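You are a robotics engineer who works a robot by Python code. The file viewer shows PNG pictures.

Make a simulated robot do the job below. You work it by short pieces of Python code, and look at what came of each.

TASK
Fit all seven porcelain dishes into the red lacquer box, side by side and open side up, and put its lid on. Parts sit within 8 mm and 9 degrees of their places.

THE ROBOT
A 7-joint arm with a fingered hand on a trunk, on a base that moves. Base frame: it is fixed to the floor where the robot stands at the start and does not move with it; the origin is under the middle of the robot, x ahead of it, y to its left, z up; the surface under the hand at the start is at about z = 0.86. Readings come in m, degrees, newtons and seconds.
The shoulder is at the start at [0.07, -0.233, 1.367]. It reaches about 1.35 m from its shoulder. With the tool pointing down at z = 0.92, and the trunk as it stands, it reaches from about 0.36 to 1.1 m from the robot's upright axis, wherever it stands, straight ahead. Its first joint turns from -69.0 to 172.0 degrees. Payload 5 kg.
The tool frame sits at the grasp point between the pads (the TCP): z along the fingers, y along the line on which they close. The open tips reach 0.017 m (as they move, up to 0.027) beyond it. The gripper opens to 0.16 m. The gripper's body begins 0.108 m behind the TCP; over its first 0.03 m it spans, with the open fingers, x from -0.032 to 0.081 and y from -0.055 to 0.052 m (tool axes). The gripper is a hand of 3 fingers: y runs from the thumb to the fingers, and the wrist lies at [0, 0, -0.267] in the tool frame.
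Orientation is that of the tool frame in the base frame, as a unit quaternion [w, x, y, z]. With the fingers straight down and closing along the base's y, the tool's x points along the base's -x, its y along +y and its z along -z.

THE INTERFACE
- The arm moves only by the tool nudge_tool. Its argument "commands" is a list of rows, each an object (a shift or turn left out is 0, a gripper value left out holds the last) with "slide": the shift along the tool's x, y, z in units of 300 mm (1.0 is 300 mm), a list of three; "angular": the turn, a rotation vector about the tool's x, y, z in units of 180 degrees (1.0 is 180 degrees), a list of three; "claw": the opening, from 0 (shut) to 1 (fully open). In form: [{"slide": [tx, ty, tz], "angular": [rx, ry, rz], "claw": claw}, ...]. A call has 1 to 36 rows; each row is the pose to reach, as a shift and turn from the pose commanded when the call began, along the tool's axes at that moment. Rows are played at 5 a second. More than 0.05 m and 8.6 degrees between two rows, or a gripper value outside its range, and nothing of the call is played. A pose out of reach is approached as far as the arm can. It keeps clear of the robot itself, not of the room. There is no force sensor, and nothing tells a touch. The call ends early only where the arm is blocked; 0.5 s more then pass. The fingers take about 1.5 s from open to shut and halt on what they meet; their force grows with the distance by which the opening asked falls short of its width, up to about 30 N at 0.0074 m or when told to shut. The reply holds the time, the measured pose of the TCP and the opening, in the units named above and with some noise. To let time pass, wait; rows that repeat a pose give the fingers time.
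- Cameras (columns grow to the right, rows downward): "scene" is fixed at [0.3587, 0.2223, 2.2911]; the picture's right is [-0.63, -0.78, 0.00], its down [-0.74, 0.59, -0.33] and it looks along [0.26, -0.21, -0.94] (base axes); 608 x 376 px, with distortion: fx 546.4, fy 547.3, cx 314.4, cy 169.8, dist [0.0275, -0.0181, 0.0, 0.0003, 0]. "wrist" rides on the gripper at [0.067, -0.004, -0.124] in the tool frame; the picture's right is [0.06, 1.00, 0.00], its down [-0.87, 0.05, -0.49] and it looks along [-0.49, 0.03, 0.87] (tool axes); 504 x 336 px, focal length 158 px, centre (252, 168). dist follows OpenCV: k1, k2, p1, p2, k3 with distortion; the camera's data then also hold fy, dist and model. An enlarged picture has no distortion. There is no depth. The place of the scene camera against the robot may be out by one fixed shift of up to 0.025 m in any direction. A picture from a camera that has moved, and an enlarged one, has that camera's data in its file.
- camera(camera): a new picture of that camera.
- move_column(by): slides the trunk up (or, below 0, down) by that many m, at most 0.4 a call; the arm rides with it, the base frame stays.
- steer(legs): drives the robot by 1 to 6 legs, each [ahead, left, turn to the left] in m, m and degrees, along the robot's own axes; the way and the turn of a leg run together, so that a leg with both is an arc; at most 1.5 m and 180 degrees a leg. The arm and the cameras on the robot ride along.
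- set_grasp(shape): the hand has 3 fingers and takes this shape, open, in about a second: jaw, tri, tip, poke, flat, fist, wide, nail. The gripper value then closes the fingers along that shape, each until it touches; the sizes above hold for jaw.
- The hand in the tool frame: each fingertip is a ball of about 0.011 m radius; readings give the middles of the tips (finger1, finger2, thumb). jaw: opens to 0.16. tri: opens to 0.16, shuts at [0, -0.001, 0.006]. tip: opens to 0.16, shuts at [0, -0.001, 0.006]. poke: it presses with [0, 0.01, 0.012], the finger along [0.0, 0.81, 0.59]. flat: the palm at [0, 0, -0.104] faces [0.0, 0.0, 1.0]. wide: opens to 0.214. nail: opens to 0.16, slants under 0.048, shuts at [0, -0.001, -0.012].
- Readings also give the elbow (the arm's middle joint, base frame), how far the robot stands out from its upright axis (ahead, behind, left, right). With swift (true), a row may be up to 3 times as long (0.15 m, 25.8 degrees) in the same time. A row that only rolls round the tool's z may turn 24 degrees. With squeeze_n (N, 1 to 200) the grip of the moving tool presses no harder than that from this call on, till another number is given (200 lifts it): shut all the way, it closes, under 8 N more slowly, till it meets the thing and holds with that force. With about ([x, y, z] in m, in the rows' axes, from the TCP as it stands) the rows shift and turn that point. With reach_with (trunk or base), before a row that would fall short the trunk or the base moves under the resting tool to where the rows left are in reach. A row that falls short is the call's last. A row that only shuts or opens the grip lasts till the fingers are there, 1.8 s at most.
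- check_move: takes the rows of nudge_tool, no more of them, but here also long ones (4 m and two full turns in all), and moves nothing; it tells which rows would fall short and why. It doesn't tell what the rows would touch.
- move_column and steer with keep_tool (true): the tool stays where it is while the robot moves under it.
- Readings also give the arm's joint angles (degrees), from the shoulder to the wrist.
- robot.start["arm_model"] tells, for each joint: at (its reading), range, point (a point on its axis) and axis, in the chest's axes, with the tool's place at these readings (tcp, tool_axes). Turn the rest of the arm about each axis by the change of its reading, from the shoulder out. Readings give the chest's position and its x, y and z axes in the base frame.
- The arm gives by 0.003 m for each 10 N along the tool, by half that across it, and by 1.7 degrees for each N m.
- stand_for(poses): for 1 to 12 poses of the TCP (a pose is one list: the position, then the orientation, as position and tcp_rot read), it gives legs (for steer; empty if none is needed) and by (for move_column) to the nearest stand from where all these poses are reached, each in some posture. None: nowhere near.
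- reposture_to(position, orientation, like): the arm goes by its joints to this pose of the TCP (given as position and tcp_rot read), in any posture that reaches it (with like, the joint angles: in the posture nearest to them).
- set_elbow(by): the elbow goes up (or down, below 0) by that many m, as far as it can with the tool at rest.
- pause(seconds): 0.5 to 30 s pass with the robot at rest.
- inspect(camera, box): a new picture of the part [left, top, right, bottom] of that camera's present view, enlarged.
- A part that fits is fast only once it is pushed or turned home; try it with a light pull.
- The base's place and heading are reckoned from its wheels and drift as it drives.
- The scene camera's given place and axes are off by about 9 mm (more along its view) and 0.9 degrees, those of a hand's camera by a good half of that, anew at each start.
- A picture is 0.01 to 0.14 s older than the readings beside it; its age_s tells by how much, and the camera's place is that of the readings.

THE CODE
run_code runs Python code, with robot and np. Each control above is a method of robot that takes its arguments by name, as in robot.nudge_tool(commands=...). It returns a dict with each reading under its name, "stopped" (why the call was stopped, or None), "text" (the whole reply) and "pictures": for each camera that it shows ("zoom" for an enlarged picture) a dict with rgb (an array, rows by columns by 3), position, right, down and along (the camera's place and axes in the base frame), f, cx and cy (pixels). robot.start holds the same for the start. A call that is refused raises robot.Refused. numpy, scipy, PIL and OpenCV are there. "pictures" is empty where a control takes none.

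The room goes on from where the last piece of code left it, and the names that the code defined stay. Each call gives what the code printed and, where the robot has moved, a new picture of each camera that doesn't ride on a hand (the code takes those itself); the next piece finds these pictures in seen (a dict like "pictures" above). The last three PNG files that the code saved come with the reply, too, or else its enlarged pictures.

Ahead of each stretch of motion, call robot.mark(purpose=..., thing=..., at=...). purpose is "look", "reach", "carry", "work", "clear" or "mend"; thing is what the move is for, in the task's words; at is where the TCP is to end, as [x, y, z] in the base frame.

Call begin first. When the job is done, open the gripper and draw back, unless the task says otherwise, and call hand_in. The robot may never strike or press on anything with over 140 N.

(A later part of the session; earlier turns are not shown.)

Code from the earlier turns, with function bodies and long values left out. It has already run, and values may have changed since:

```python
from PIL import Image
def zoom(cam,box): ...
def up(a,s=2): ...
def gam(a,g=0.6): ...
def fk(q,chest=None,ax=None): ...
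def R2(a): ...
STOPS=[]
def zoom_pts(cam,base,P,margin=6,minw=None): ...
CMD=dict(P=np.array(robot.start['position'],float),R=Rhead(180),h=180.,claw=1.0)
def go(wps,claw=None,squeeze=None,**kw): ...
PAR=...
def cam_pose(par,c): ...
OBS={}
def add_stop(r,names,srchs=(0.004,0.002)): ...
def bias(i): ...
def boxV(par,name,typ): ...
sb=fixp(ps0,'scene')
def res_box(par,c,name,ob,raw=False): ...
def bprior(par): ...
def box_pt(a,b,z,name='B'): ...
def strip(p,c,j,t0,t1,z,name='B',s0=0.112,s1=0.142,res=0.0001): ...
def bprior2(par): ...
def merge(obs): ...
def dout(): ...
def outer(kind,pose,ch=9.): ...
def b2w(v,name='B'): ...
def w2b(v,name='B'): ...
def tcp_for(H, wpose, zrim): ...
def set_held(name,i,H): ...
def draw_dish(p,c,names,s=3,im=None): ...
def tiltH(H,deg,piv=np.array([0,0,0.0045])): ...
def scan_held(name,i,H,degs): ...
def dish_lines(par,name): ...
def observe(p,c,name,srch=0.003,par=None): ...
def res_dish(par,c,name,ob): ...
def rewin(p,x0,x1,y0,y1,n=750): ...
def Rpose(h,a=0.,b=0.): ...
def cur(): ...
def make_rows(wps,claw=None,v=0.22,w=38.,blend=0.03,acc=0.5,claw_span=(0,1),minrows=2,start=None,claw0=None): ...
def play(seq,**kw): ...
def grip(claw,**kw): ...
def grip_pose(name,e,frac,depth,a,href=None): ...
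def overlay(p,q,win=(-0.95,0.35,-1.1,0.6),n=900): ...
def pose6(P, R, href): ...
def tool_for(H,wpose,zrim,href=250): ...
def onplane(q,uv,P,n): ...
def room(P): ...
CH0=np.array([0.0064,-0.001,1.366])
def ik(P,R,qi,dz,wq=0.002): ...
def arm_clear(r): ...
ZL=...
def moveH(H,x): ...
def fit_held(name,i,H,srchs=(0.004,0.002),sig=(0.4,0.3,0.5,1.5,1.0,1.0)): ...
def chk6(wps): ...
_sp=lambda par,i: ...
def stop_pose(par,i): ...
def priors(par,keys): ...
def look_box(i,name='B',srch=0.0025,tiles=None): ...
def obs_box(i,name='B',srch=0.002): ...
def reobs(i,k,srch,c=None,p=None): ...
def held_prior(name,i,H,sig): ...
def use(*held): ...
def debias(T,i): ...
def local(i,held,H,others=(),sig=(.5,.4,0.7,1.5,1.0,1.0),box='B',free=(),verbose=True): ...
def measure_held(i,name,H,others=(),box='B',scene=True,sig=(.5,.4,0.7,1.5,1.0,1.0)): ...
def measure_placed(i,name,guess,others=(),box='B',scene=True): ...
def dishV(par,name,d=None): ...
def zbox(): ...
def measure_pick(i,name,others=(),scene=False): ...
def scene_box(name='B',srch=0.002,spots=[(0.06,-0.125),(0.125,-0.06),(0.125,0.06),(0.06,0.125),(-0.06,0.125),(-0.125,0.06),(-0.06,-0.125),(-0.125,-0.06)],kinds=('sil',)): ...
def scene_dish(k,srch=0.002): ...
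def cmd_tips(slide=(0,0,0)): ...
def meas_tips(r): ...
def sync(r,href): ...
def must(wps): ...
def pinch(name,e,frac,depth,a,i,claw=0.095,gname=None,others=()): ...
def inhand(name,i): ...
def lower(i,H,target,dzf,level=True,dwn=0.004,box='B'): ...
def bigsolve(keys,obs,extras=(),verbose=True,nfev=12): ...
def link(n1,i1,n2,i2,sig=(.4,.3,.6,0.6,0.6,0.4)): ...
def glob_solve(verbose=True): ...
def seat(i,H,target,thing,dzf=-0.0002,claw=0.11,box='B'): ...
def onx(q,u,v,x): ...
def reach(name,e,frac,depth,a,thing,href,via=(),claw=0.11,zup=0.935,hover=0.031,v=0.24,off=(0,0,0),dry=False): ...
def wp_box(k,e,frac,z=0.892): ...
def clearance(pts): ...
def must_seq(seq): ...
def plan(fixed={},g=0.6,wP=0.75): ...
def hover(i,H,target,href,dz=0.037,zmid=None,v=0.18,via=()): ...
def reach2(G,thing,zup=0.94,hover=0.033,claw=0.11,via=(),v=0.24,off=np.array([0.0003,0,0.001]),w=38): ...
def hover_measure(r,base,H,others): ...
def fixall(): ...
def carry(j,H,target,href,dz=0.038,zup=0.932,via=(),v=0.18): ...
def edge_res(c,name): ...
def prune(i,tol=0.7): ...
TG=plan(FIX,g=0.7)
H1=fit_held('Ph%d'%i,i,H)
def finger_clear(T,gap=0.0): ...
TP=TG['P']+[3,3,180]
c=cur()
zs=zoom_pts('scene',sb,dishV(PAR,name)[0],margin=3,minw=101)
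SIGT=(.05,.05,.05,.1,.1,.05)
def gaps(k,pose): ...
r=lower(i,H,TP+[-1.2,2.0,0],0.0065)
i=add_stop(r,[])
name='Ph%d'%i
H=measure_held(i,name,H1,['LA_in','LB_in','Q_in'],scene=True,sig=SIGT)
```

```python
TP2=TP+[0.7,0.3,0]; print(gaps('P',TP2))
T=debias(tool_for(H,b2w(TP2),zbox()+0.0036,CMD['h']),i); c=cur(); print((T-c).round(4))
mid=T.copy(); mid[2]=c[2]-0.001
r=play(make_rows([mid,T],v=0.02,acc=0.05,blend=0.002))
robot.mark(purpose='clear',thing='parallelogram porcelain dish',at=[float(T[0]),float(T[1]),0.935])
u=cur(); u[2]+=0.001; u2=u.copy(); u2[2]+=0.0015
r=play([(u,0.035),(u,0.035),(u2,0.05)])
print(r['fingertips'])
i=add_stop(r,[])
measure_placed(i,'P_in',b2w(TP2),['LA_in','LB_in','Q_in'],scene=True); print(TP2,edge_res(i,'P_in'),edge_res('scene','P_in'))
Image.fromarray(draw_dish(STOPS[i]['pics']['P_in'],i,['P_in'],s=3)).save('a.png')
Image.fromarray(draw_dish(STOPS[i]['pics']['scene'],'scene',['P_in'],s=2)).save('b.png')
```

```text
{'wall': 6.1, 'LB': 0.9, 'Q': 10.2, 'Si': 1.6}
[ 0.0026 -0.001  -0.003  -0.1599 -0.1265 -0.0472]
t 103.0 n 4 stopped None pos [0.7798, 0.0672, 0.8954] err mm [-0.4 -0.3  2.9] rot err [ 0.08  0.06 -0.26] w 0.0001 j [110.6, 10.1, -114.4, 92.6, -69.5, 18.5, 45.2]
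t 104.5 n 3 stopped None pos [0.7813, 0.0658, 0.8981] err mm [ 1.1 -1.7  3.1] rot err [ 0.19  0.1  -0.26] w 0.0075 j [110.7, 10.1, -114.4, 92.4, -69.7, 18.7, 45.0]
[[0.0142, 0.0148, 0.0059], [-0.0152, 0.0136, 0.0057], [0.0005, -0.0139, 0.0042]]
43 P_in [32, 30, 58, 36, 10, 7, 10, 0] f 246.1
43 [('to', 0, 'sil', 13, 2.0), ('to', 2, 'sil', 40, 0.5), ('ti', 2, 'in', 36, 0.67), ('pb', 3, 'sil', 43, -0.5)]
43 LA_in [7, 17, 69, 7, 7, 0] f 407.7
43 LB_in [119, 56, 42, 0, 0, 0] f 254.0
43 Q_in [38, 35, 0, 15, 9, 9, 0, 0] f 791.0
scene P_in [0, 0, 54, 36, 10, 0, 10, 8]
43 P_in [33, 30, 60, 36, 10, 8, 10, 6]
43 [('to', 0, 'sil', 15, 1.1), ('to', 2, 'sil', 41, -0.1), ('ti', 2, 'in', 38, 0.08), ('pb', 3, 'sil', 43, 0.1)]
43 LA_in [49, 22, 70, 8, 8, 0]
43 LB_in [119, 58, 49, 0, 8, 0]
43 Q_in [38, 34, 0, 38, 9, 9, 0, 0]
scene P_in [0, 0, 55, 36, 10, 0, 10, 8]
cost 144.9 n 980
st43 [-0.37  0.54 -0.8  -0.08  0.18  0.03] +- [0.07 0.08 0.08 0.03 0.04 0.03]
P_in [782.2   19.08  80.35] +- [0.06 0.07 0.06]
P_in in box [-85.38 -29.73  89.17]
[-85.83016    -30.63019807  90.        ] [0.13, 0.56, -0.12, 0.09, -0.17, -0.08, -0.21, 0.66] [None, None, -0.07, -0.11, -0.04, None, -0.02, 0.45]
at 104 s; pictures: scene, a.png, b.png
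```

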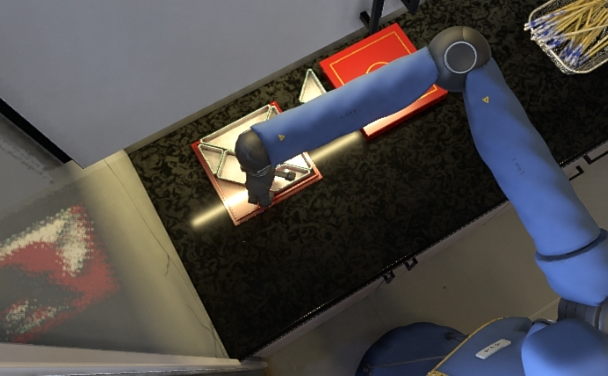

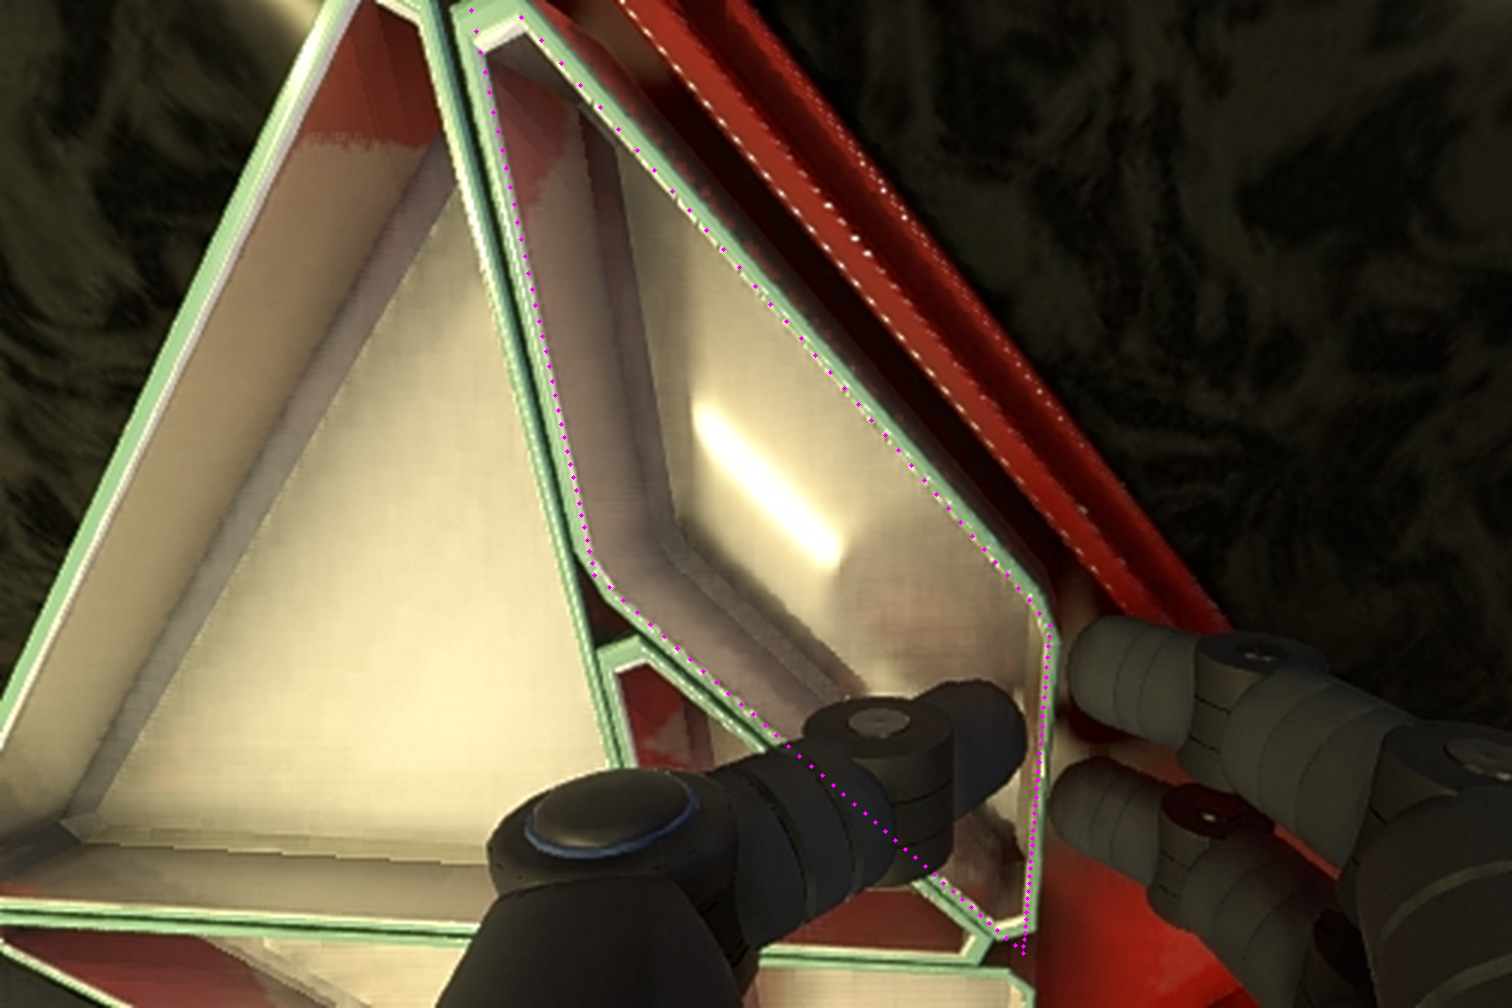

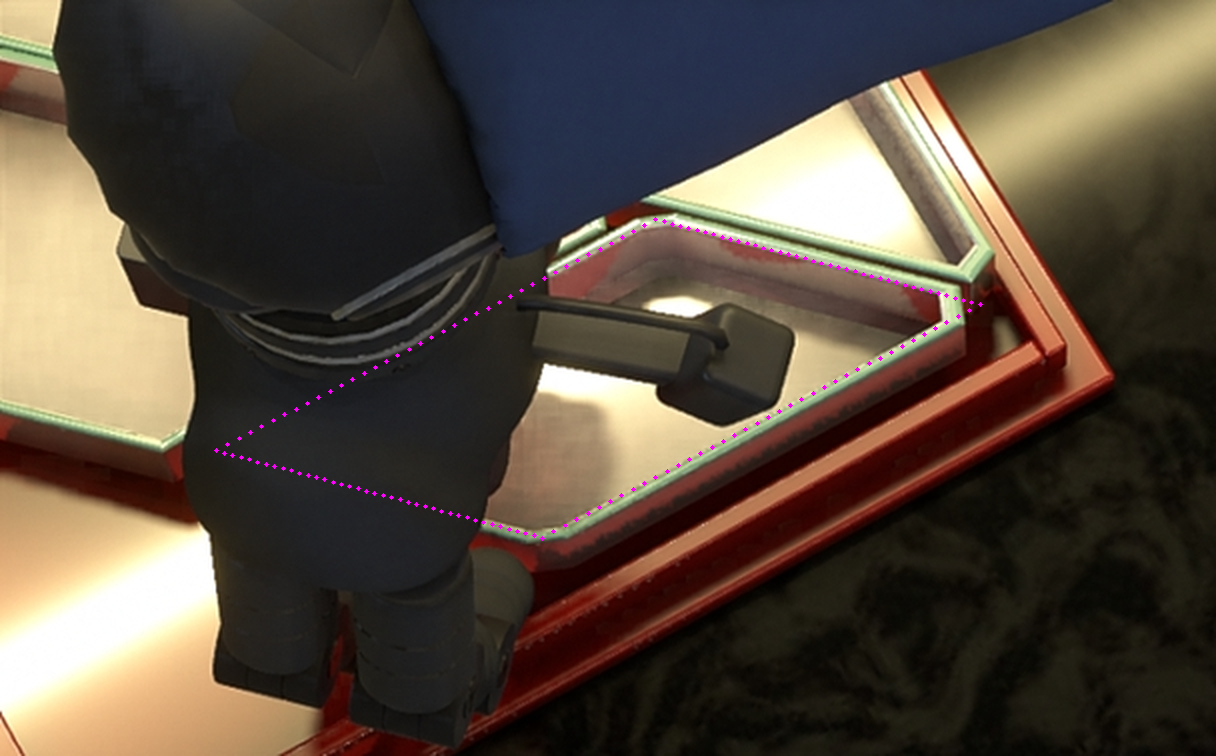

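```python
FIX=fixall(); TG=plan(FIX,g=0.7)
G=grip_pose('M',2,0.34,0.005,1.0,216); print(G)
q=np.array(r['joint angles']); c=cur()
for f in np.linspace(0,1,4):
    p=c+(G-c)*f; p[2]=0.935; q,e=ik(p[:3],Rpose(*p[3:]),q,-0.16); pts=fk(q,CH0+[0,0,-0.16])[2]; print(q.round(0),round(e,1),pts[3].round(2),round(clearance(pts),3))
r=reach2(G,'medium triangular porcelain dish',zup=0.933,claw=0.10,v=0.18,hover=0.028,off=np.array([0.0,-0.001,0.002]))
i=add_stop(r,[]); measure_pick(i,'M',['LB_in'])
Image.fromarray(draw_dish(STOPS[i]['base'],i,['M'],s=3)).save('a.png')
OBS[('scene','B',4)]=scene_box()
for k in ('LB_in','LA_in','So_in','Q_in','Si_in','P_in'): zs=scene_dish(k); print(k,edge_res('scene',k))
zb=zoom_pts('scene',sb,boxV(PAR,'B','pt'),margin=3); Image.fromarray(up(zb['rgb'],2.5)).save('b.png')
```

```text
play 3.16 [('M', 'w', 3.2), ('M', 'w', 3.2), ('M', 'Q', 3.2), ('M', 'P', 3.2)]
{'LB': [2.1, -1.2], 'LA': [1.7, -0.8], 'So': [0.8, 0.9], 'Q': [3.1, -1.5], 'Si': [4.0, -1.4], 'P': [4.9, 0.4], 'M': [1.5, -1.5]}
[ 8.99696846e-01 -1.86642018e-01  8.90349489e-01  2.16103958e+02
  1.00000000e+00  0.00000000e+00]
[ 113.   11. -113.   92.  -71.   21.   44.] 0.0 [ 0.59 -0.3   1.41] 0.056
[ 113.   16. -116.   90.  -71.   21.   36.] 0.0 [ 0.58 -0.36  1.41] 0.058
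[ 114.   21. -120.   87.  -71.   22.   28.] 0.0 [ 0.57 -0.4   1.4 ] 0.048
[ 114.   24. -123.   81.  -71.   24.   19.] 0.0 [ 0.56 -0.43  1.4 ] 0.041
t 107.3 n 11 stopped None pos [0.8984, -0.1858, 0.9181] err mm [-1.3 -0.2  1.8] rot err [ 0.16 -0.23 -0.26] w 0.0167 j [114.2, 24.1, -124.5, 83.1, -68.8, 23.2, 20.5]
elbow [0.555, -0.4356, 1.401] 0.047
44 M [78, 9, 55, 8, 0, 9] f 378.6
44 LB_in [56, 29, 76, 8, 8, 0] f 344.2
44 M [78, 10, 54, 8, 0, 9]
44 LB_in [59, 28, 75, 8, 8, 0]
cost 43.9 n 349
st44 [ 1.14 -0.65 -0.08  0.11  0.37 -0.07] +- [0.09 0.06 0.16 0.06 0.08 0.03]
bias (array([-0.00015202, -0.00080813,  0.00166621]), np.float64(0.3259930445999828))
scene box [('pt', 0, 'sil', 149, 0.2), ('pt', 2, 'sil', 140, -0.0), ('pb', 3, 'sil', 146, 0.1)]
scene LB_in [111, 92, 77, 8, 8, 9]
LB_in [-0.23, 0.11, -0.25, 0.53, -0.58, 0.3]
scene LA_in [123, 83, 91, 7, 8, 9]
LA_in [0.06, 0.07, -0.03, 0.71, 0.88, -0.04]
scene So_in [55, 35, 35, 8, 8, 9]
So_in [0.0, -0.02, 0.1, -0.26, 0.14, 0.17]
scene Q_in [38, 38, 38, 38, 9, 9, 9, 9]
Q_in [0.01, -0.07, -0.27, 0.07, 0.13, -0.12, 0.23, 0.05]
scene Si_in [45, 35, 35, 0, 0, 9]
Si_in [-0.03, -0.04, 0.1, None, None, -0.1]
scene P_in [46, 26, 55, 36, 10, 0, 10, 8]
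P_in [0.22, -0.3, -0.05, -0.22, -0.18, None, -0.13, 0.67]
at 107 s; pictures: scene, a.png, b.png
```

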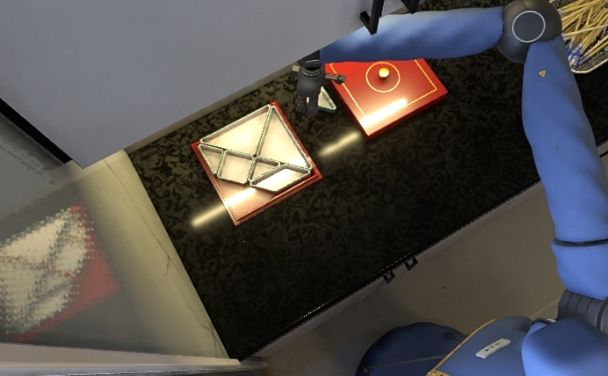

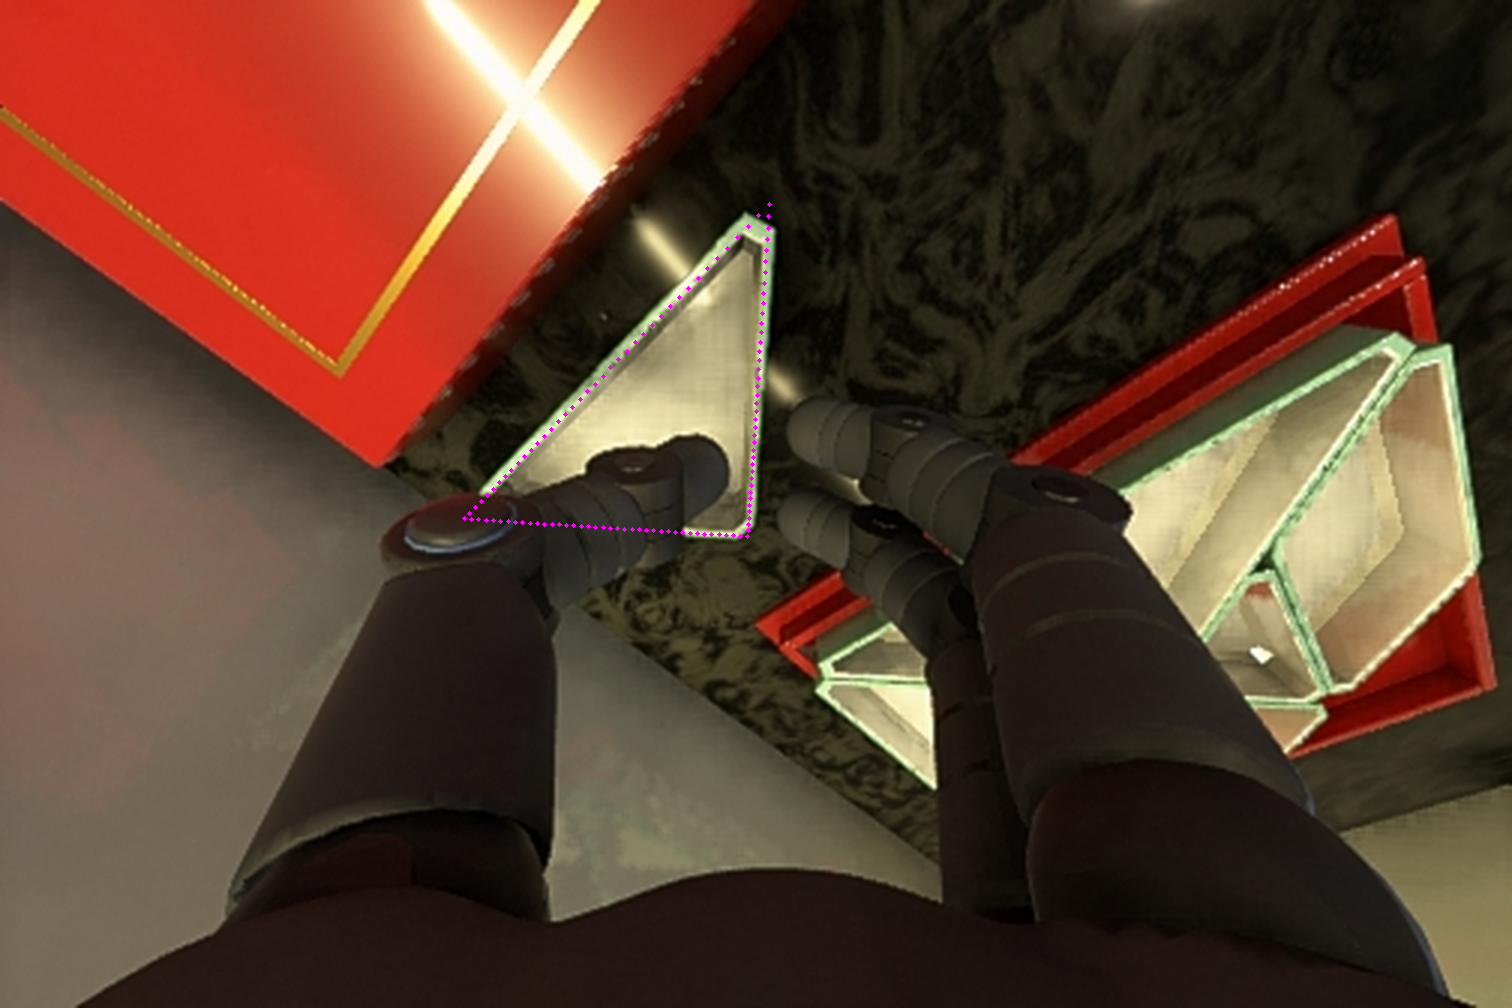

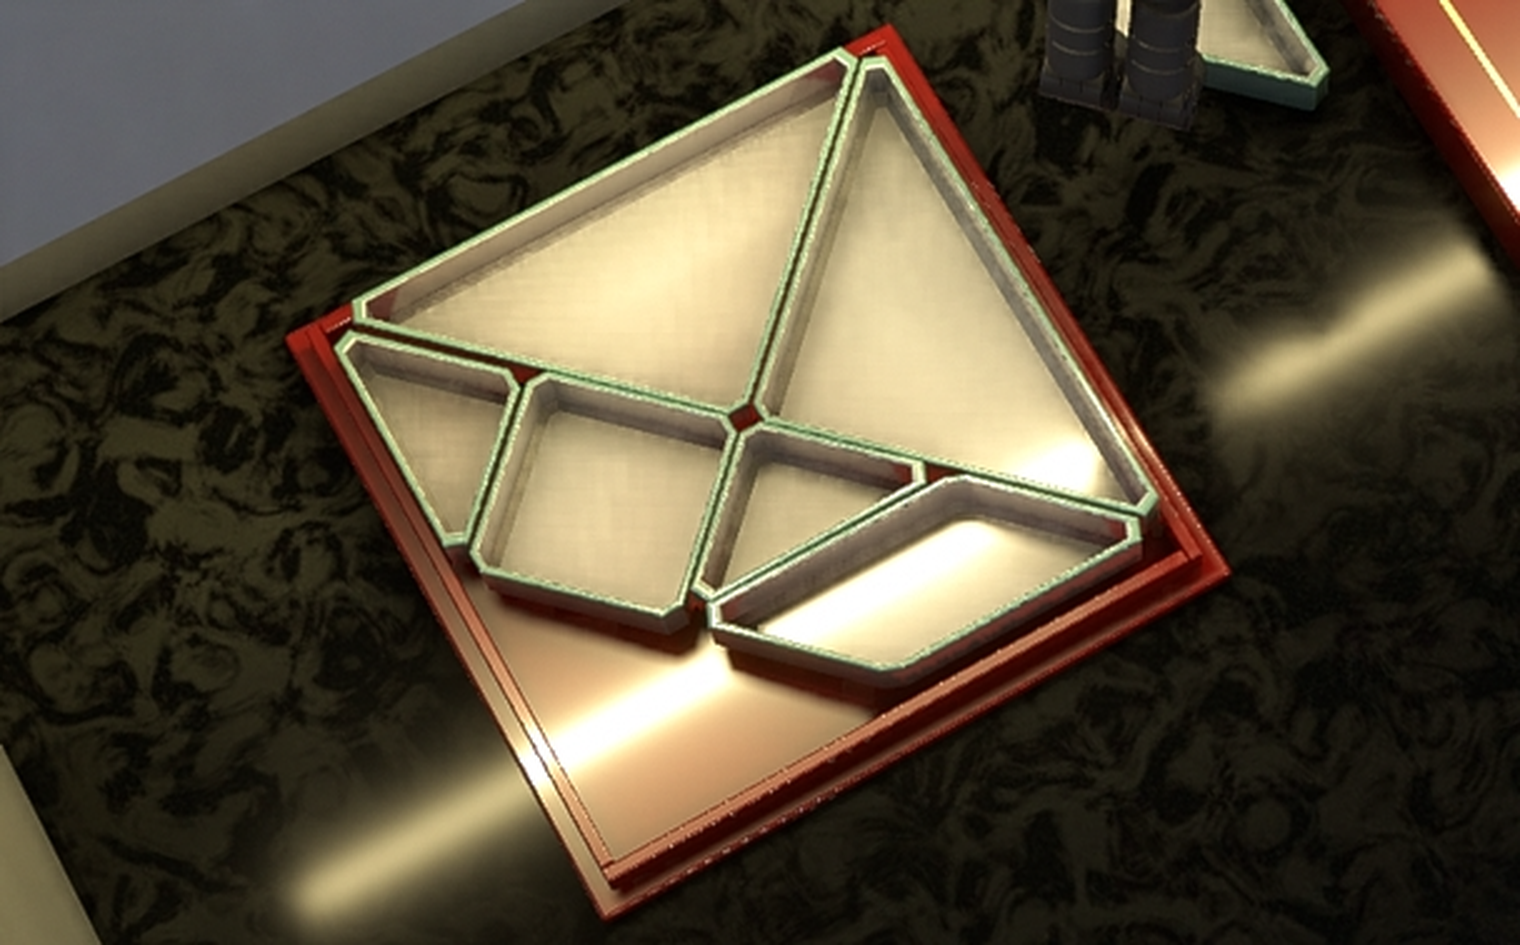

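```python
STOPS[i]['pics']['lid']=zoom('wrist',[0,0,270,180])
j,H=pinch('M',2,0.34,0.0048,1.0,i,claw=0.09)
s=bigsolve(['P_in','st43'],{k:v for k,v in OBS.items() if k[1]=='P_in' or k[0]==43})
FIX=fixall(); TG=plan(FIX,g=0.7); TM=TG['M']; print(gaps('M',TM))
Tend=tool_for(H,b2w(TM),zbox(),260); print(Tend,finger_clear(Tend))
robot.mark(purpose='carry',thing='medium triangular porcelain dish',at=[float(a) for a in Tend[:3]])
c=cur(); u=c.copy(); u[:3]+=[-0.002,0.003,0.045]; must([u])
r=go([u],acc=0.2)
i=add_stop(r,[])
H1=fit_held('Mh%d'%i,i,H); Hg=H
Image.fromarray(overlay(STOPS[j]['pics']['Mg'],STOPS[i]['pics']['Mh%d'%i],win=(-0.8,0.25,-0.8,0.35),n=800)).save('a.png')
```

```text
t 109.9 n 5 stopped None pos [0.8997, -0.1848, 0.8911] err mm [-0.1  1.   2.2] rot err [-0.04 -0.11  0.03] w 0.0009 j [112.2, 24.2, -124.4, 82.8, -67.8, 21.9, 21.1]
[[0.0151, 0.0092, 0.0063], [-0.0157, 0.009, 0.0061], [-0.0001, -0.0107, 0.0038]]
45 Mg [65, 14, 45, 8, 0, 9] f 321.9
45 Mg [66, 14, 46, 8, 0, 9]
cost 7.2 n 155
st45 [ 0.68  0.37 -0.46  0.05  0.07 -0.07] +- [0.69 0.53 0.14 0.08 0.08 0.08]
Mg [ 921.6  -216.34   -9.8 ] +- [0.69 0.53 0.12]
moved [-0.93  0.95 -0.9 ] in hand [  1.5 -38.3   0.8]
cost 164.7 1052
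P_in [782.14  19.1   80.53] +- [0.05 0.07 0.05]
play 3.14 [('M', 'w', 3.1), ('M', 'w', 3.1), ('M', 'Q', 3.2), ('M', 'P', 3.1)]
{'LB': [2.1, -1.2], 'LA': [1.7, -0.8], 'So': [0.8, 0.9], 'Q': [3.1, -1.5], 'Si': [4.0, -1.4], 'P': [4.8, 0.4], 'M': [1.5, -1.5]}
{'wall': 3.1, 'Q': 3.2, 'P': 3.2}
[ 7.67721317e-01  1.32148677e-01  8.96640441e-01  2.61790103e+02
  7.39328677e-01 -1.90623675e-01] [-1.3 -1.2]
t 111.4 n 5 stopped None pos [0.8981, -0.1836, 0.9362] err mm [ 0.3 -0.8  2.3] rot err [-0.04 -0.11  0.03] w 0.0009 j [115.1, 24.2, -123.9, 83.1, -69.9, 24.2, 20.7]
46 Mh46 [66, 15, 48, 8, 0, 9] f 320.6
Mh46 change in hand [ 0.01 -0.06  0.15  0.31  0.04 -0.01] +- [0.09 0.07 0.38 0.67 0.69 0.09] cost 5.5 [66, 15, 49, 8, 0, 9] world [ 9.193e+02 -2.156e+02  3.501e+02  9.359e+02 -2.000e-01 -2.000e-01]
at 111 s; pictures: scene, a.png
```

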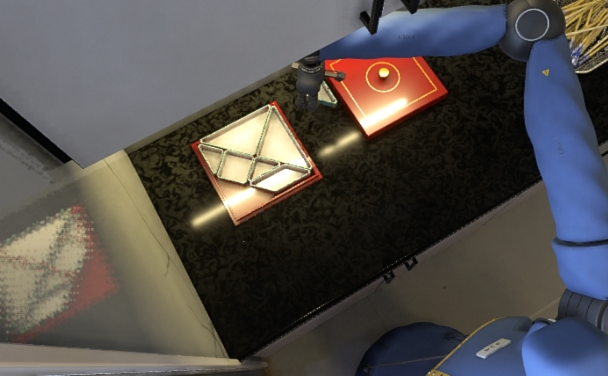

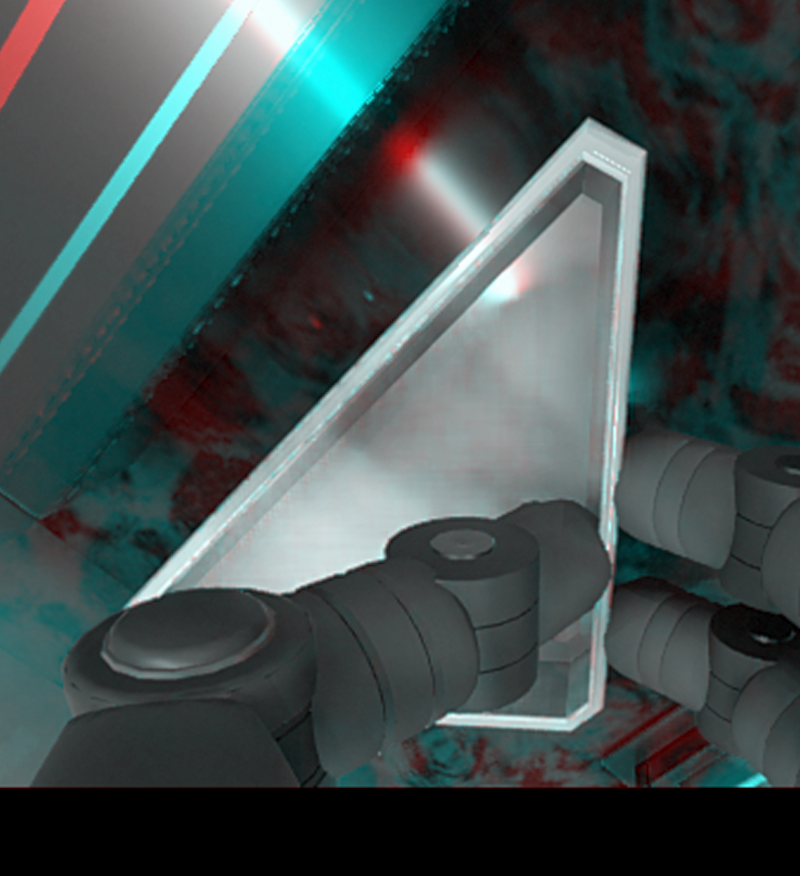

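```python
H=Hg
r=hover(i,H,TM,255,dz=0.037,zmid=0.943,v=0.16)
i,H=hover_measure(r,'M',Hg,['P_in','Q_in','LB_in']); name='Mh%d'%i; prune(i)
zs=zoom_pts('scene',sb,dishV(PAR,name)[0],margin=3,minw=101); reobs(i,name,0.002,'scene',zs); print(edge_res('scene',name))
H=local(i,name,Hg,sig=(.2,.2,.2,.4,.3,.2)); print(edge_res('scene',name),TM,gaps('M',w2b(PAR[name][:3])))
Image.fromarray(overlay(STOPS[j]['pics']['Mg'],STOPS[i]['pics'][name],win=(-0.8,0.25,-0.8,0.35),n=700)).save('b.png')
```

```text
t 114.8 n 15 stopped None pos [0.768, 0.1327, 0.9327] err mm [ 0.5 -0.2  1.4] rot err [ 0.1 -0.3  0.1] w 0.0009 j [115.7, 4.3, -116.6, 91.4, -64.6, 23.9, 5.0]
[0.5836, -0.244, 1.4345] 0.051
47 [('pt', 3, 'sil', 43, -0.3)]
47 P_in [38, 23, 15, 0, 0, 0, 10, 0] f 411.9
47 Q_in [24, 38, 38, 38, 9, 9, 9, 9] f 378.6
47 LB_in [0, 7, 9, 0, 0, 9] f 946.4
47 Mh47 [65, 14, 51, 8, 0, 9] f 320.6
47 [('pt', 3, 'sil', 42, -0.5)]
47 P_in [35, 28, 15, 0, 0, 8, 10, 0] f 407.7
47 Q_in [38, 38, 38, 38, 9, 9, 9, 9] f 380.4
47 LB_in [0, 8, 12, 0, 0, 9] f 946.4
47 Mh47 [63, 14, 51, 8, 0, 9]
47 [('pt', 3, 'sil', 42, -0.1)]
47 P_in [35, 28, 15, 0, 0, 0, 10, 0]
47 Q_in [38, 38, 38, 38, 9, 9, 9, 9]
47 LB_in [0, 9, 12, 0, 0, 9]
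cost 44.7 n 511
st47 [-0.32 -0.48 -0.2   0.02  0.09  0.02] +- [0.1  0.1  0.18 0.06 0.06 0.04]
Mh47 [ 8.0546e+02  1.2562e+02  3.6090e+01  9.3229e+02 -8.4000e-01 -1.9500e+00] +- [0.12 0.11 0.1  0.56 0.71 0.78]
change in hand [-0.33 -0.22  1.3   1.99  0.65 -0.01] | in box [-78.73  79.12  44.91] above floor 35.93 tilt [-0.84 -1.95]
bias (array([ 0.00020796, -0.00069788,  0.00117872]), np.float64(-0.11151639182645567))
P_in [-0.05, 0.12, -0.01, None, None, None, -0.08, None]
Q_in [-0.03, 0.16, 0.01, -0.04, 0.01, -0.07, 0.25, 0.01]
LB_in [None, 0.54, -0.02, None, None, -0.08]
Mh47 [0.02, 0.01, 0.04, -0.02, None, 0.05]
scene Mh47 [15, 40, 14, 8, 0, 9]
[0.11, 0.63, 0.11, 0.34, None, 0.28]
cost 87.3 n 597
st47 [-0.29 -0.54 -0.11 -0.01  0.03  0.03] +- [0.08 0.07 0.16 0.05 0.05 0.03]
Mh47 [ 8.0556e+02  1.2535e+02  3.5840e+01  9.3175e+02 -1.9000e-01 -5.0000e-02] +- [0.09 0.05 0.07 0.23 0.25 0.34]
change in hand [-0.33 -0.14  0.62  0.05  0.35  0.23] | in box [-78.59  78.87  44.66] above floor 35.39 tilt [-0.19 -0.05]
[0.1, 0.26, 0.07, 0.48, None, -0.15] [-78.72577988  78.72577988  45.        ] {'wall': 2.8, 'Q': 2.8, 'P': 3.6}
at 115 s; pictures: scene, a.png, b.png
```

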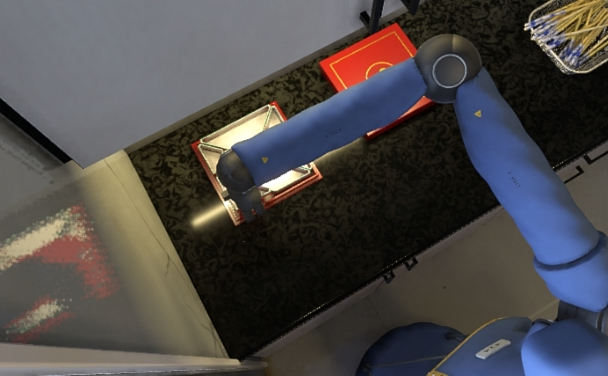

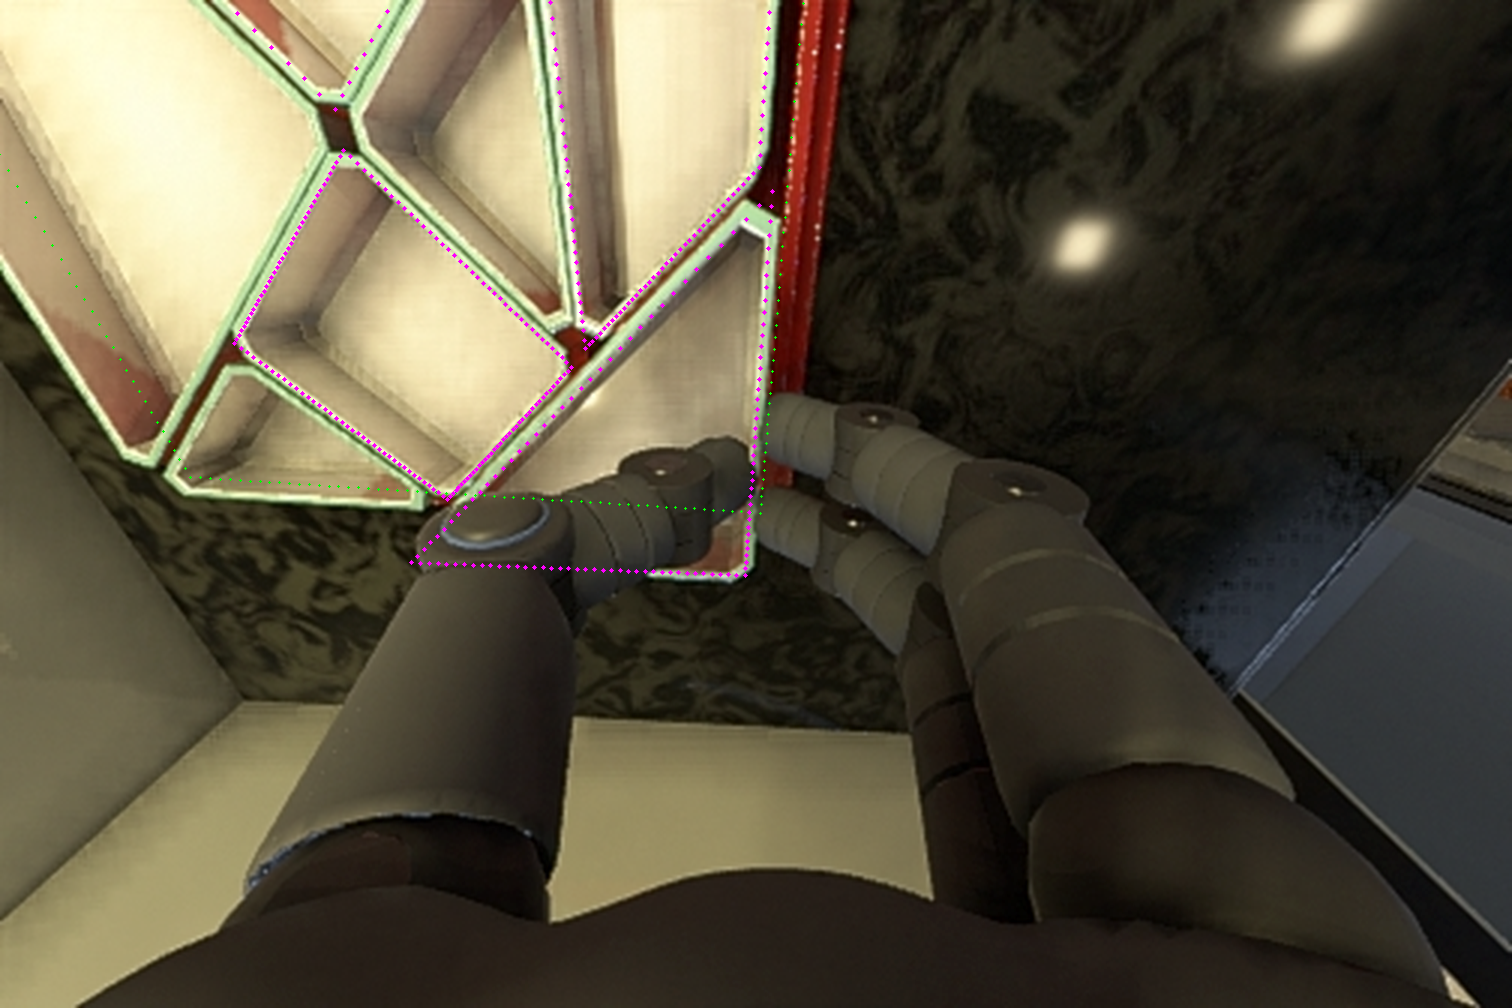

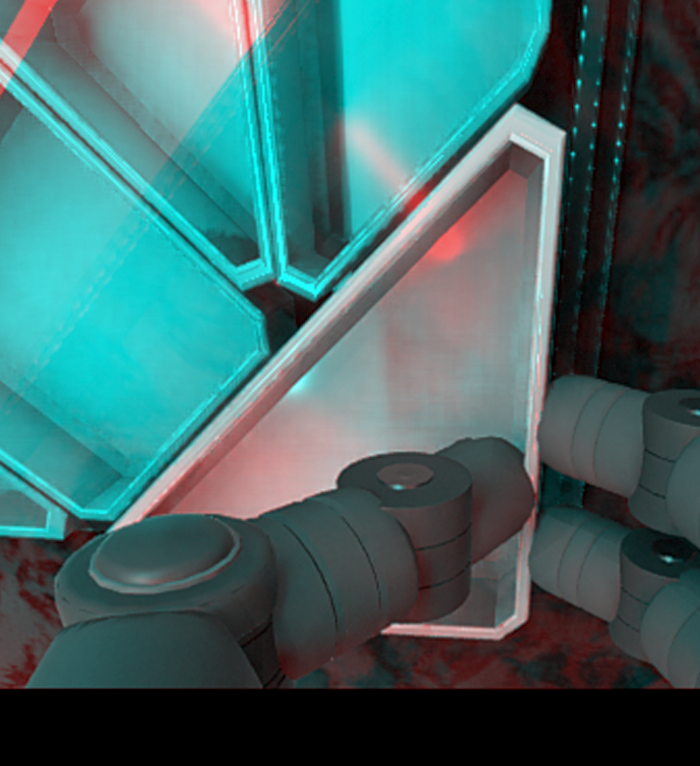

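```python
import inspect as _ins
print(cur()); print(H); print(TM); print(i,name)
```

```text
[ 7.67470181e-01  1.32914785e-01  9.31323718e-01  2.61818691e+02
  6.89849306e-01 -8.03581456e-02]
(array([ 0.0012698 , -0.03841721,  0.00135103]), array([[-0.69651474, -0.71748148, -0.00935678],
       [-0.71738105,  0.69657542, -0.01212914],
       [ 0.01522014, -0.00173575, -0.99988266]]))
[-78.72577988  78.72577988  45.        ]
47 Mh47
at 115 s; pictures: none, as the robot has not moved
```

```python
for dz in (0.0,0.001,0.002,0.0025,0.003,0.004):
    T=tool_for(H,b2w(TM),zbox()+dz,CMD['h'])
    print(dz,T.round(4),finger_clear(T),finger_clear(T,0.002),finger_clear(T,0.004))
print(gaps('M',TM))
print(PAR['bgeo'],zbox())
print(bias(47))
```

```text
0.0 [ 7.675000e-01  1.318000e-01  8.973000e-01  2.620288e+02  6.950000e-01
 -5.361000e-01] [-0.7 -0.4] [-0.6 -0.2] [-0.1  0.3]
0.001 [ 7.675000e-01  1.318000e-01  8.983000e-01  2.620288e+02  6.950000e-01
 -5.361000e-01] [0.3 0.6] [0.4 0.7] [0.8 1.2]
0.002 [ 7.675000e-01  1.318000e-01  8.993000e-01  2.620288e+02  6.950000e-01
 -5.361000e-01] [1.3 1.6] [1.4 1.7] [1.8 2.2]
0.0025 [ 7.675000e-01  1.318000e-01  8.998000e-01  2.620288e+02  6.950000e-01
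 -5.361000e-01] [1.8 2.1] [1.9 2.2] [2.3 2.7]
0.003 [ 7.675000e-01  1.318000e-01  9.003000e-01  2.620288e+02  6.950000e-01
 -5.361000e-01] [2.3 2.6] [2.4 2.7] [2.7 3.1]
0.004 [ 7.675000e-01  1.318000e-01  9.013000e-01  2.620288e+02  6.950000e-01
 -5.361000e-01] [3.3 3.6] [3.4 3.7] [3.7 4.1]
{'wall': 3.1, 'Q': 3.2, 'P': 3.2}
[241.89957468   6.30219742 270.71545367 880.52316613 866.15146443
 859.93499166] 0.8963610101320262
(array([ 0.00024395, -0.00075929,  0.0012667 ]), np.float64(-0.12585680722975212))
at 115 s; pictures: none, as the robot has not moved
```

```python
r=lower(47,H,TM,0.0018)
i=add_stop(r,[])
Hn=measure_held(i,'Mh%d'%i,Hg,['P_in','Q_in'],scene=False,sig=SIGT)
print(i,Hn)
p=STOPS[i]['pics']
print(p.keys())
```

```text
[-2.000e-04 -3.000e-04 -3.350e-02  3.357e-01 -7.730e-02 -1.835e-01]
t 116.9 n 5 stopped None pos [0.767, 0.132, 0.8992] err mm [-0.3 -0.6  1.4] rot err [ 0.09 -0.19  0.02] w 0.0009 j [113.9, 3.9, -118.1, 91.4, -62.7, 22.2, 5.0]
48 Mh48 [64, 14, 51, 8, 0, 9] f 320.6
48 [('pt', 3, 'sil', 36, 0.5)]
48 P_in [36, 29, 8, 0, 0, 8, 10, 0] f 382.2
48 Q_in [38, 38, 38, 38, 9, 9, 9, 9] f 319.3
48 Mh48 [63, 14, 51, 8, 0, 9]
48 [('pt', 3, 'sil', 35, -0.1)]
48 P_in [35, 28, 8, 0, 0, 8, 10, 0]
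48 Q_in [38, 38, 38, 38, 9, 9, 9, 9]
cost 62.7 n 475
st48 [ 0.83  0.98 -0.   -0.02  0.06  0.02] +- [0.09 0.08 0.17 0.06 0.07 0.04]
Mh48 [ 8.0561e+02  1.2644e+02  3.6530e+01  8.9877e+02 -1.2000e-01  1.3000e-01] +- [0.1  0.1  0.06 0.18 0.27 0.12]
change in hand [-0.13 -0.03  0.08 -0.05  0.34 -0.03] | in box [-78.71  79.96  45.35] above floor 2.4 tilt [-0.12  0.13]
48 (array([ 0.00129411, -0.03831559,  0.0008739 ]), array([[-0.69983335, -0.71424696, -0.00919604],
       [-0.71412192,  0.69988724, -0.01370142],
       [ 0.01622239, -0.00302162, -0.99986384]]))
dict_keys(['Mh48', 'P_in', 'Q_in'])
at 117 s; pictures: scene, 626_zoom.png, 627_zoom.png, 628_zoom.png
```

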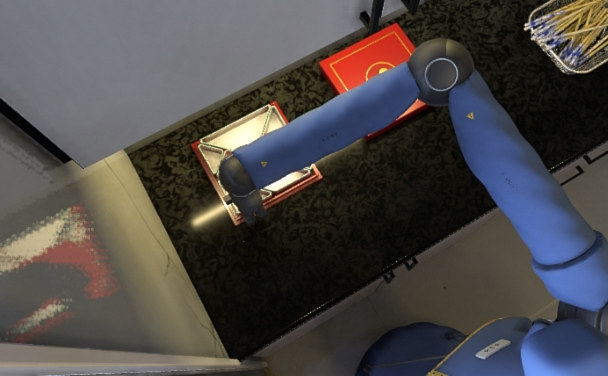

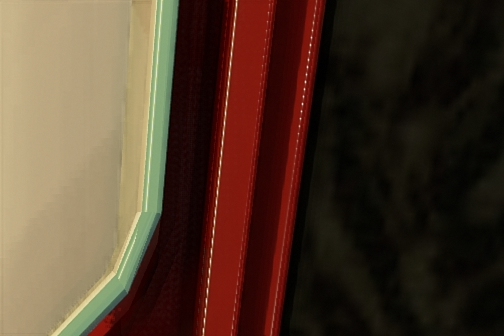

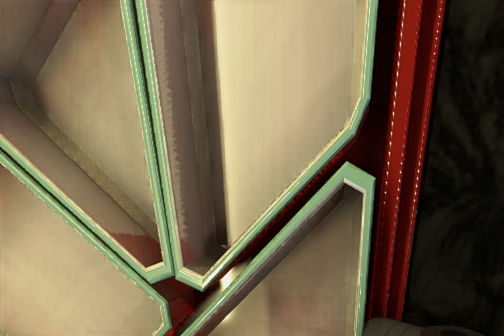

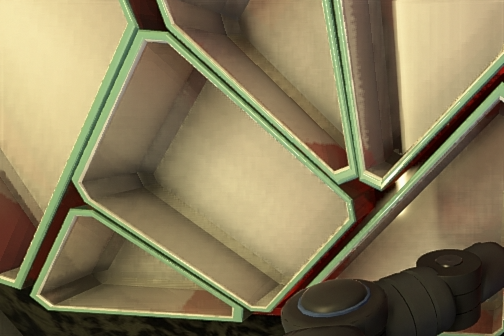

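```python
c=cur(); u=c.copy(); u[2]-=0.0012; u[:2]+=R2(PAR['B'][2])@np.array([0,-0.0008])
r=play([(u,None),(u,None)])
robot.mark(purpose='clear',thing='medium triangular porcelain dish',at=[float(u[0]),float(u[1]),0.94])
u2=u.copy(); u2[2]+=0.0015
r=play([(u,0.035),(u,0.035),(u2,0.06),(u2,0.07)])
i=add_stop(r,[])
measure_placed(i,'M_in',b2w(TM),['P_in','Q_in'],scene=False)
```

```text
t 117.4 n 2 stopped None pos [0.7671, 0.1321, 0.8984] err mm [-0.1  0.3  1.8] rot err [ 0.08 -0.35  0.02] w 0.0009 j [113.8, 4.0, -118.1, 91.5, -62.7, 22.1, 5.0]
t 119.1 n 4 stopped None pos [0.7667, 0.1318, 0.8988] err mm [-0.5  0.   0.7] rot err [ 0.09 -0.19  0.02] w 0.012 j [113.9, 4.0, -118.1, 91.6, -62.8, 22.0, 5.1]
49 M_in [62, 15, 59, 8, 0, 9] f 334.0
49 [('to', 2, 'sil', 6, 0.6), ('pt', 3, 'sil', 35, 0.4)]
49 P_in [36, 27, 9, 0, 0, 8, 10, 0] f 381.3
49 Q_in [30, 38, 38, 38, 9, 9, 9, 9] f 319.3
49 M_in [61, 15, 59, 7, 0, 9]
49 [('to', 2, 'sil', 6, 0.9), ('pt', 3, 'sil', 35, 0.2)]
49 P_in [36, 28, 9, 0, 0, 8, 10, 0]
49 Q_in [30, 38, 38, 38, 9, 9, 9, 9]
cost 58.2 n 475
st49 [ 0.3  -0.09  0.74 -0.14 -0.06 -0.03] +- [0.09 0.08 0.13 0.05 0.07 0.04]
M_in [806.1  125.52  36.56] +- [0.11 0.09 0.1 ]
M_in in box [-78.08  79.12  45.38]
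at 119 s; pictures: scene, 638_zoom.png, 639_zoom.png, 640_zoom.png
```

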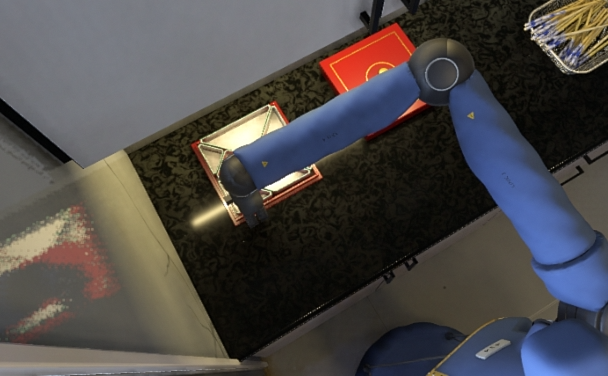

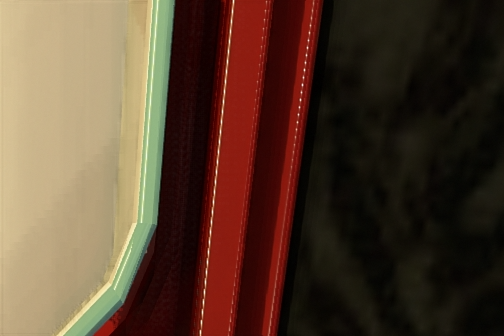

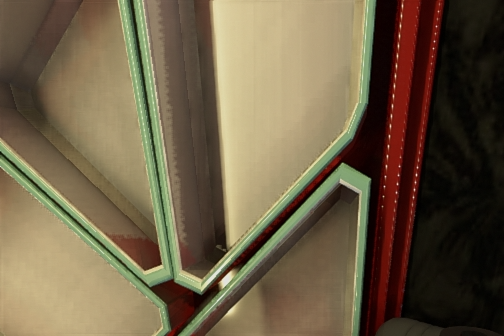

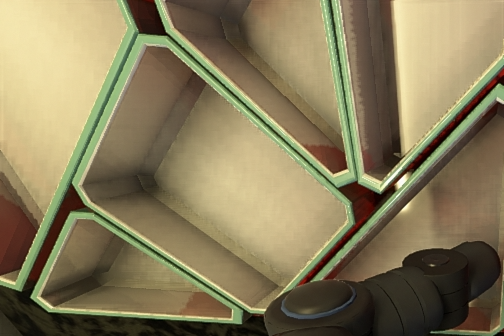

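```python
print(type(ZL), (ZL.keys() if isinstance(ZL,dict) else len(ZL)))
from PIL import Image
def sv(a,n,s=1):
    im=Image.fromarray(np.clip(a,0,255).astype(np.uint8))
    if s!=1: im=im.resize((int(im.width*s),int(im.height*s)),Image.LANCZOS)
    im.save(n)
L=list(ZL.values()) if isinstance(ZL,dict) else list(ZL)
for k,p in enumerate(L):
    print(k,type(p), p.keys() if isinstance(p,dict) else None)
print(STOPS[44]['pics']['lid'].keys())
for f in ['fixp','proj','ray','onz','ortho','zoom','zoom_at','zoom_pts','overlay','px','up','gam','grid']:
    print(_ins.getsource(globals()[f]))
```

```text
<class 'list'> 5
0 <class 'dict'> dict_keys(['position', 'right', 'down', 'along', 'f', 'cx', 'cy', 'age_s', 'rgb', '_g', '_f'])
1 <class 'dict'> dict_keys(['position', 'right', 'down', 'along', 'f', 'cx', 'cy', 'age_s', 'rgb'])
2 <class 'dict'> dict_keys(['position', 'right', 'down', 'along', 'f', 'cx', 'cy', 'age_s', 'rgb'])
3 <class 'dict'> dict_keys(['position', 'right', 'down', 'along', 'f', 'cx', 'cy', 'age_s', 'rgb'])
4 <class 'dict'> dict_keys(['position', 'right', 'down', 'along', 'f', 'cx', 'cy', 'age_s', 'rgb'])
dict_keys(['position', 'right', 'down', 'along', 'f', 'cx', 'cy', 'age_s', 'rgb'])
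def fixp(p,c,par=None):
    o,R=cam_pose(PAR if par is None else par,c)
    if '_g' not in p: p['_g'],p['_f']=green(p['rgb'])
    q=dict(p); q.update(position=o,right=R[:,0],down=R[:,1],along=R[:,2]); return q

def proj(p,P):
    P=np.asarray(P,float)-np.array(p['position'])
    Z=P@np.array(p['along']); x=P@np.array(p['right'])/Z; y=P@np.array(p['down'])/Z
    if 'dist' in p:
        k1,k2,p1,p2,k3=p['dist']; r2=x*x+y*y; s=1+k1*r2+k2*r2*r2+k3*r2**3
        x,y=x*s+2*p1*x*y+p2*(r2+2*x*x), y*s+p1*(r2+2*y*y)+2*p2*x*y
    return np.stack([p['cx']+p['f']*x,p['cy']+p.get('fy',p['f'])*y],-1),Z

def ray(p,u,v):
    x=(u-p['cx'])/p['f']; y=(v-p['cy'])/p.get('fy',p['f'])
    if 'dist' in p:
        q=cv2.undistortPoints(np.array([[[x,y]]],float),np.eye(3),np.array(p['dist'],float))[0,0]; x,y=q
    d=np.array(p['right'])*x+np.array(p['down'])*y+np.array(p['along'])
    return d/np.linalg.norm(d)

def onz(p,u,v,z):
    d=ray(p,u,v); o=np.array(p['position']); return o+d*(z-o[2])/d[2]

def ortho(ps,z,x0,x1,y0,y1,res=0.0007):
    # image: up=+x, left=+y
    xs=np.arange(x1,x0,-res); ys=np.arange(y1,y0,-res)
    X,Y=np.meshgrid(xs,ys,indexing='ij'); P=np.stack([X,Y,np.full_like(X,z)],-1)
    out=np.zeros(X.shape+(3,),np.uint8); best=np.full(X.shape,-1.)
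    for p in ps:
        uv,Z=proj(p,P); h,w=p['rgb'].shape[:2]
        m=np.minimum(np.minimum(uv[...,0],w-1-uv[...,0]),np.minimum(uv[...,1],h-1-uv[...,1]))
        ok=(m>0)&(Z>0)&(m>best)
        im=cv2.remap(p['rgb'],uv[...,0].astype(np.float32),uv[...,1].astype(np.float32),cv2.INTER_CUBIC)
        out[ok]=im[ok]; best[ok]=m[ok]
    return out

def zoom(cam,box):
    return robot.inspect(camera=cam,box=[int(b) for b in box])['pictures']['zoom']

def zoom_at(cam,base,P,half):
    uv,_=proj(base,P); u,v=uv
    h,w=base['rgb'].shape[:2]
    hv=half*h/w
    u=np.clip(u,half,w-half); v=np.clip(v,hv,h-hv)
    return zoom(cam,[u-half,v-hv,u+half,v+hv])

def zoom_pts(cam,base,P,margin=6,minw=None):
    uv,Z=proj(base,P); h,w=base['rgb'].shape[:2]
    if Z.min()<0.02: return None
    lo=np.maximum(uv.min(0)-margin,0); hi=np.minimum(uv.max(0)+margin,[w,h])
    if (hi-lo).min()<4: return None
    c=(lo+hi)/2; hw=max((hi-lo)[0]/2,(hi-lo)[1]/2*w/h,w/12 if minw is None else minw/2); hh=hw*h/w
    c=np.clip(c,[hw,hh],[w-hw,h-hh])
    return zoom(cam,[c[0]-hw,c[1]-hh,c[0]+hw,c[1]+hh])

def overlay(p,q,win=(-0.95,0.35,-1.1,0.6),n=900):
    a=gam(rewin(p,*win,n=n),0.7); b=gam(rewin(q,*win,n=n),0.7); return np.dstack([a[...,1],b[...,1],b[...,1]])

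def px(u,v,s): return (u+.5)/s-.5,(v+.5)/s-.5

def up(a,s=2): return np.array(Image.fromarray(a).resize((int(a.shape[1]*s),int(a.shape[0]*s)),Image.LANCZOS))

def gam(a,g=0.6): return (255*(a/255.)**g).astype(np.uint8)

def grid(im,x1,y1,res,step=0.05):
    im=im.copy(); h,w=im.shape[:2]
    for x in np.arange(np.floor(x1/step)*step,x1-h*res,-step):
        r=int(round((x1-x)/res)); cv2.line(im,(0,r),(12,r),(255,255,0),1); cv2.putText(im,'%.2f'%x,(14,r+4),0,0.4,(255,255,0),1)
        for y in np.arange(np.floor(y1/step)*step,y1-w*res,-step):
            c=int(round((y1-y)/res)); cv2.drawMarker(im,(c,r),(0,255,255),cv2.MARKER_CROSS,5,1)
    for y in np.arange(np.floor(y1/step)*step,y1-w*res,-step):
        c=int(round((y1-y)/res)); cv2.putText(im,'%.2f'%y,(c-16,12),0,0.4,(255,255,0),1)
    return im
at 119 s; pictures: none, as the robot has not moved
```

```python
sv(gam(ZL[0]['rgb'],0.7),'l0.png',1.6)
sv(np.vstack([np.hstack([gam(ZL[1]['rgb'],0.7),gam(ZL[2]['rgb'],0.7)]),np.hstack([gam(ZL[3]['rgb'],0.7),gam(ZL[4]['rgb'],0.7)])]),'l1.png')
sv(gam(STOPS[44]['pics']['lid']['rgb'],0.7),'l2.png',2)
for p in ZL: print(p['f'],p['cx'],p['cy'],p['rgb'].shape)
print(STOPS[44]['cmd'])
```

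```text
1725.9 96.9 487.1 (378, 608, 3)
3283.4 -116.7 765.7 (378, 608, 3)
3292.6 56.8 958.9 (378, 608, 3)
3288.0 -272.8 957.6 (378, 608, 3)
3283.4 -2.9 568.1 (378, 608, 3)
{'P': array([ 0.89969685, -0.18564202,  0.91634949]), 'R': array([[-0.80794918, -0.58916242,  0.01028387],
       [-0.58925217,  0.80782613, -0.01410066],
       [ 0.        , -0.01745241, -0.9998477 ]]), 'h': 216.10395755022785, 'claw': np.float64(0.1), 'a': 1.0, 'b': 0.0}
at 119 s; pictures: l0.png, l1.png, l2.png
```

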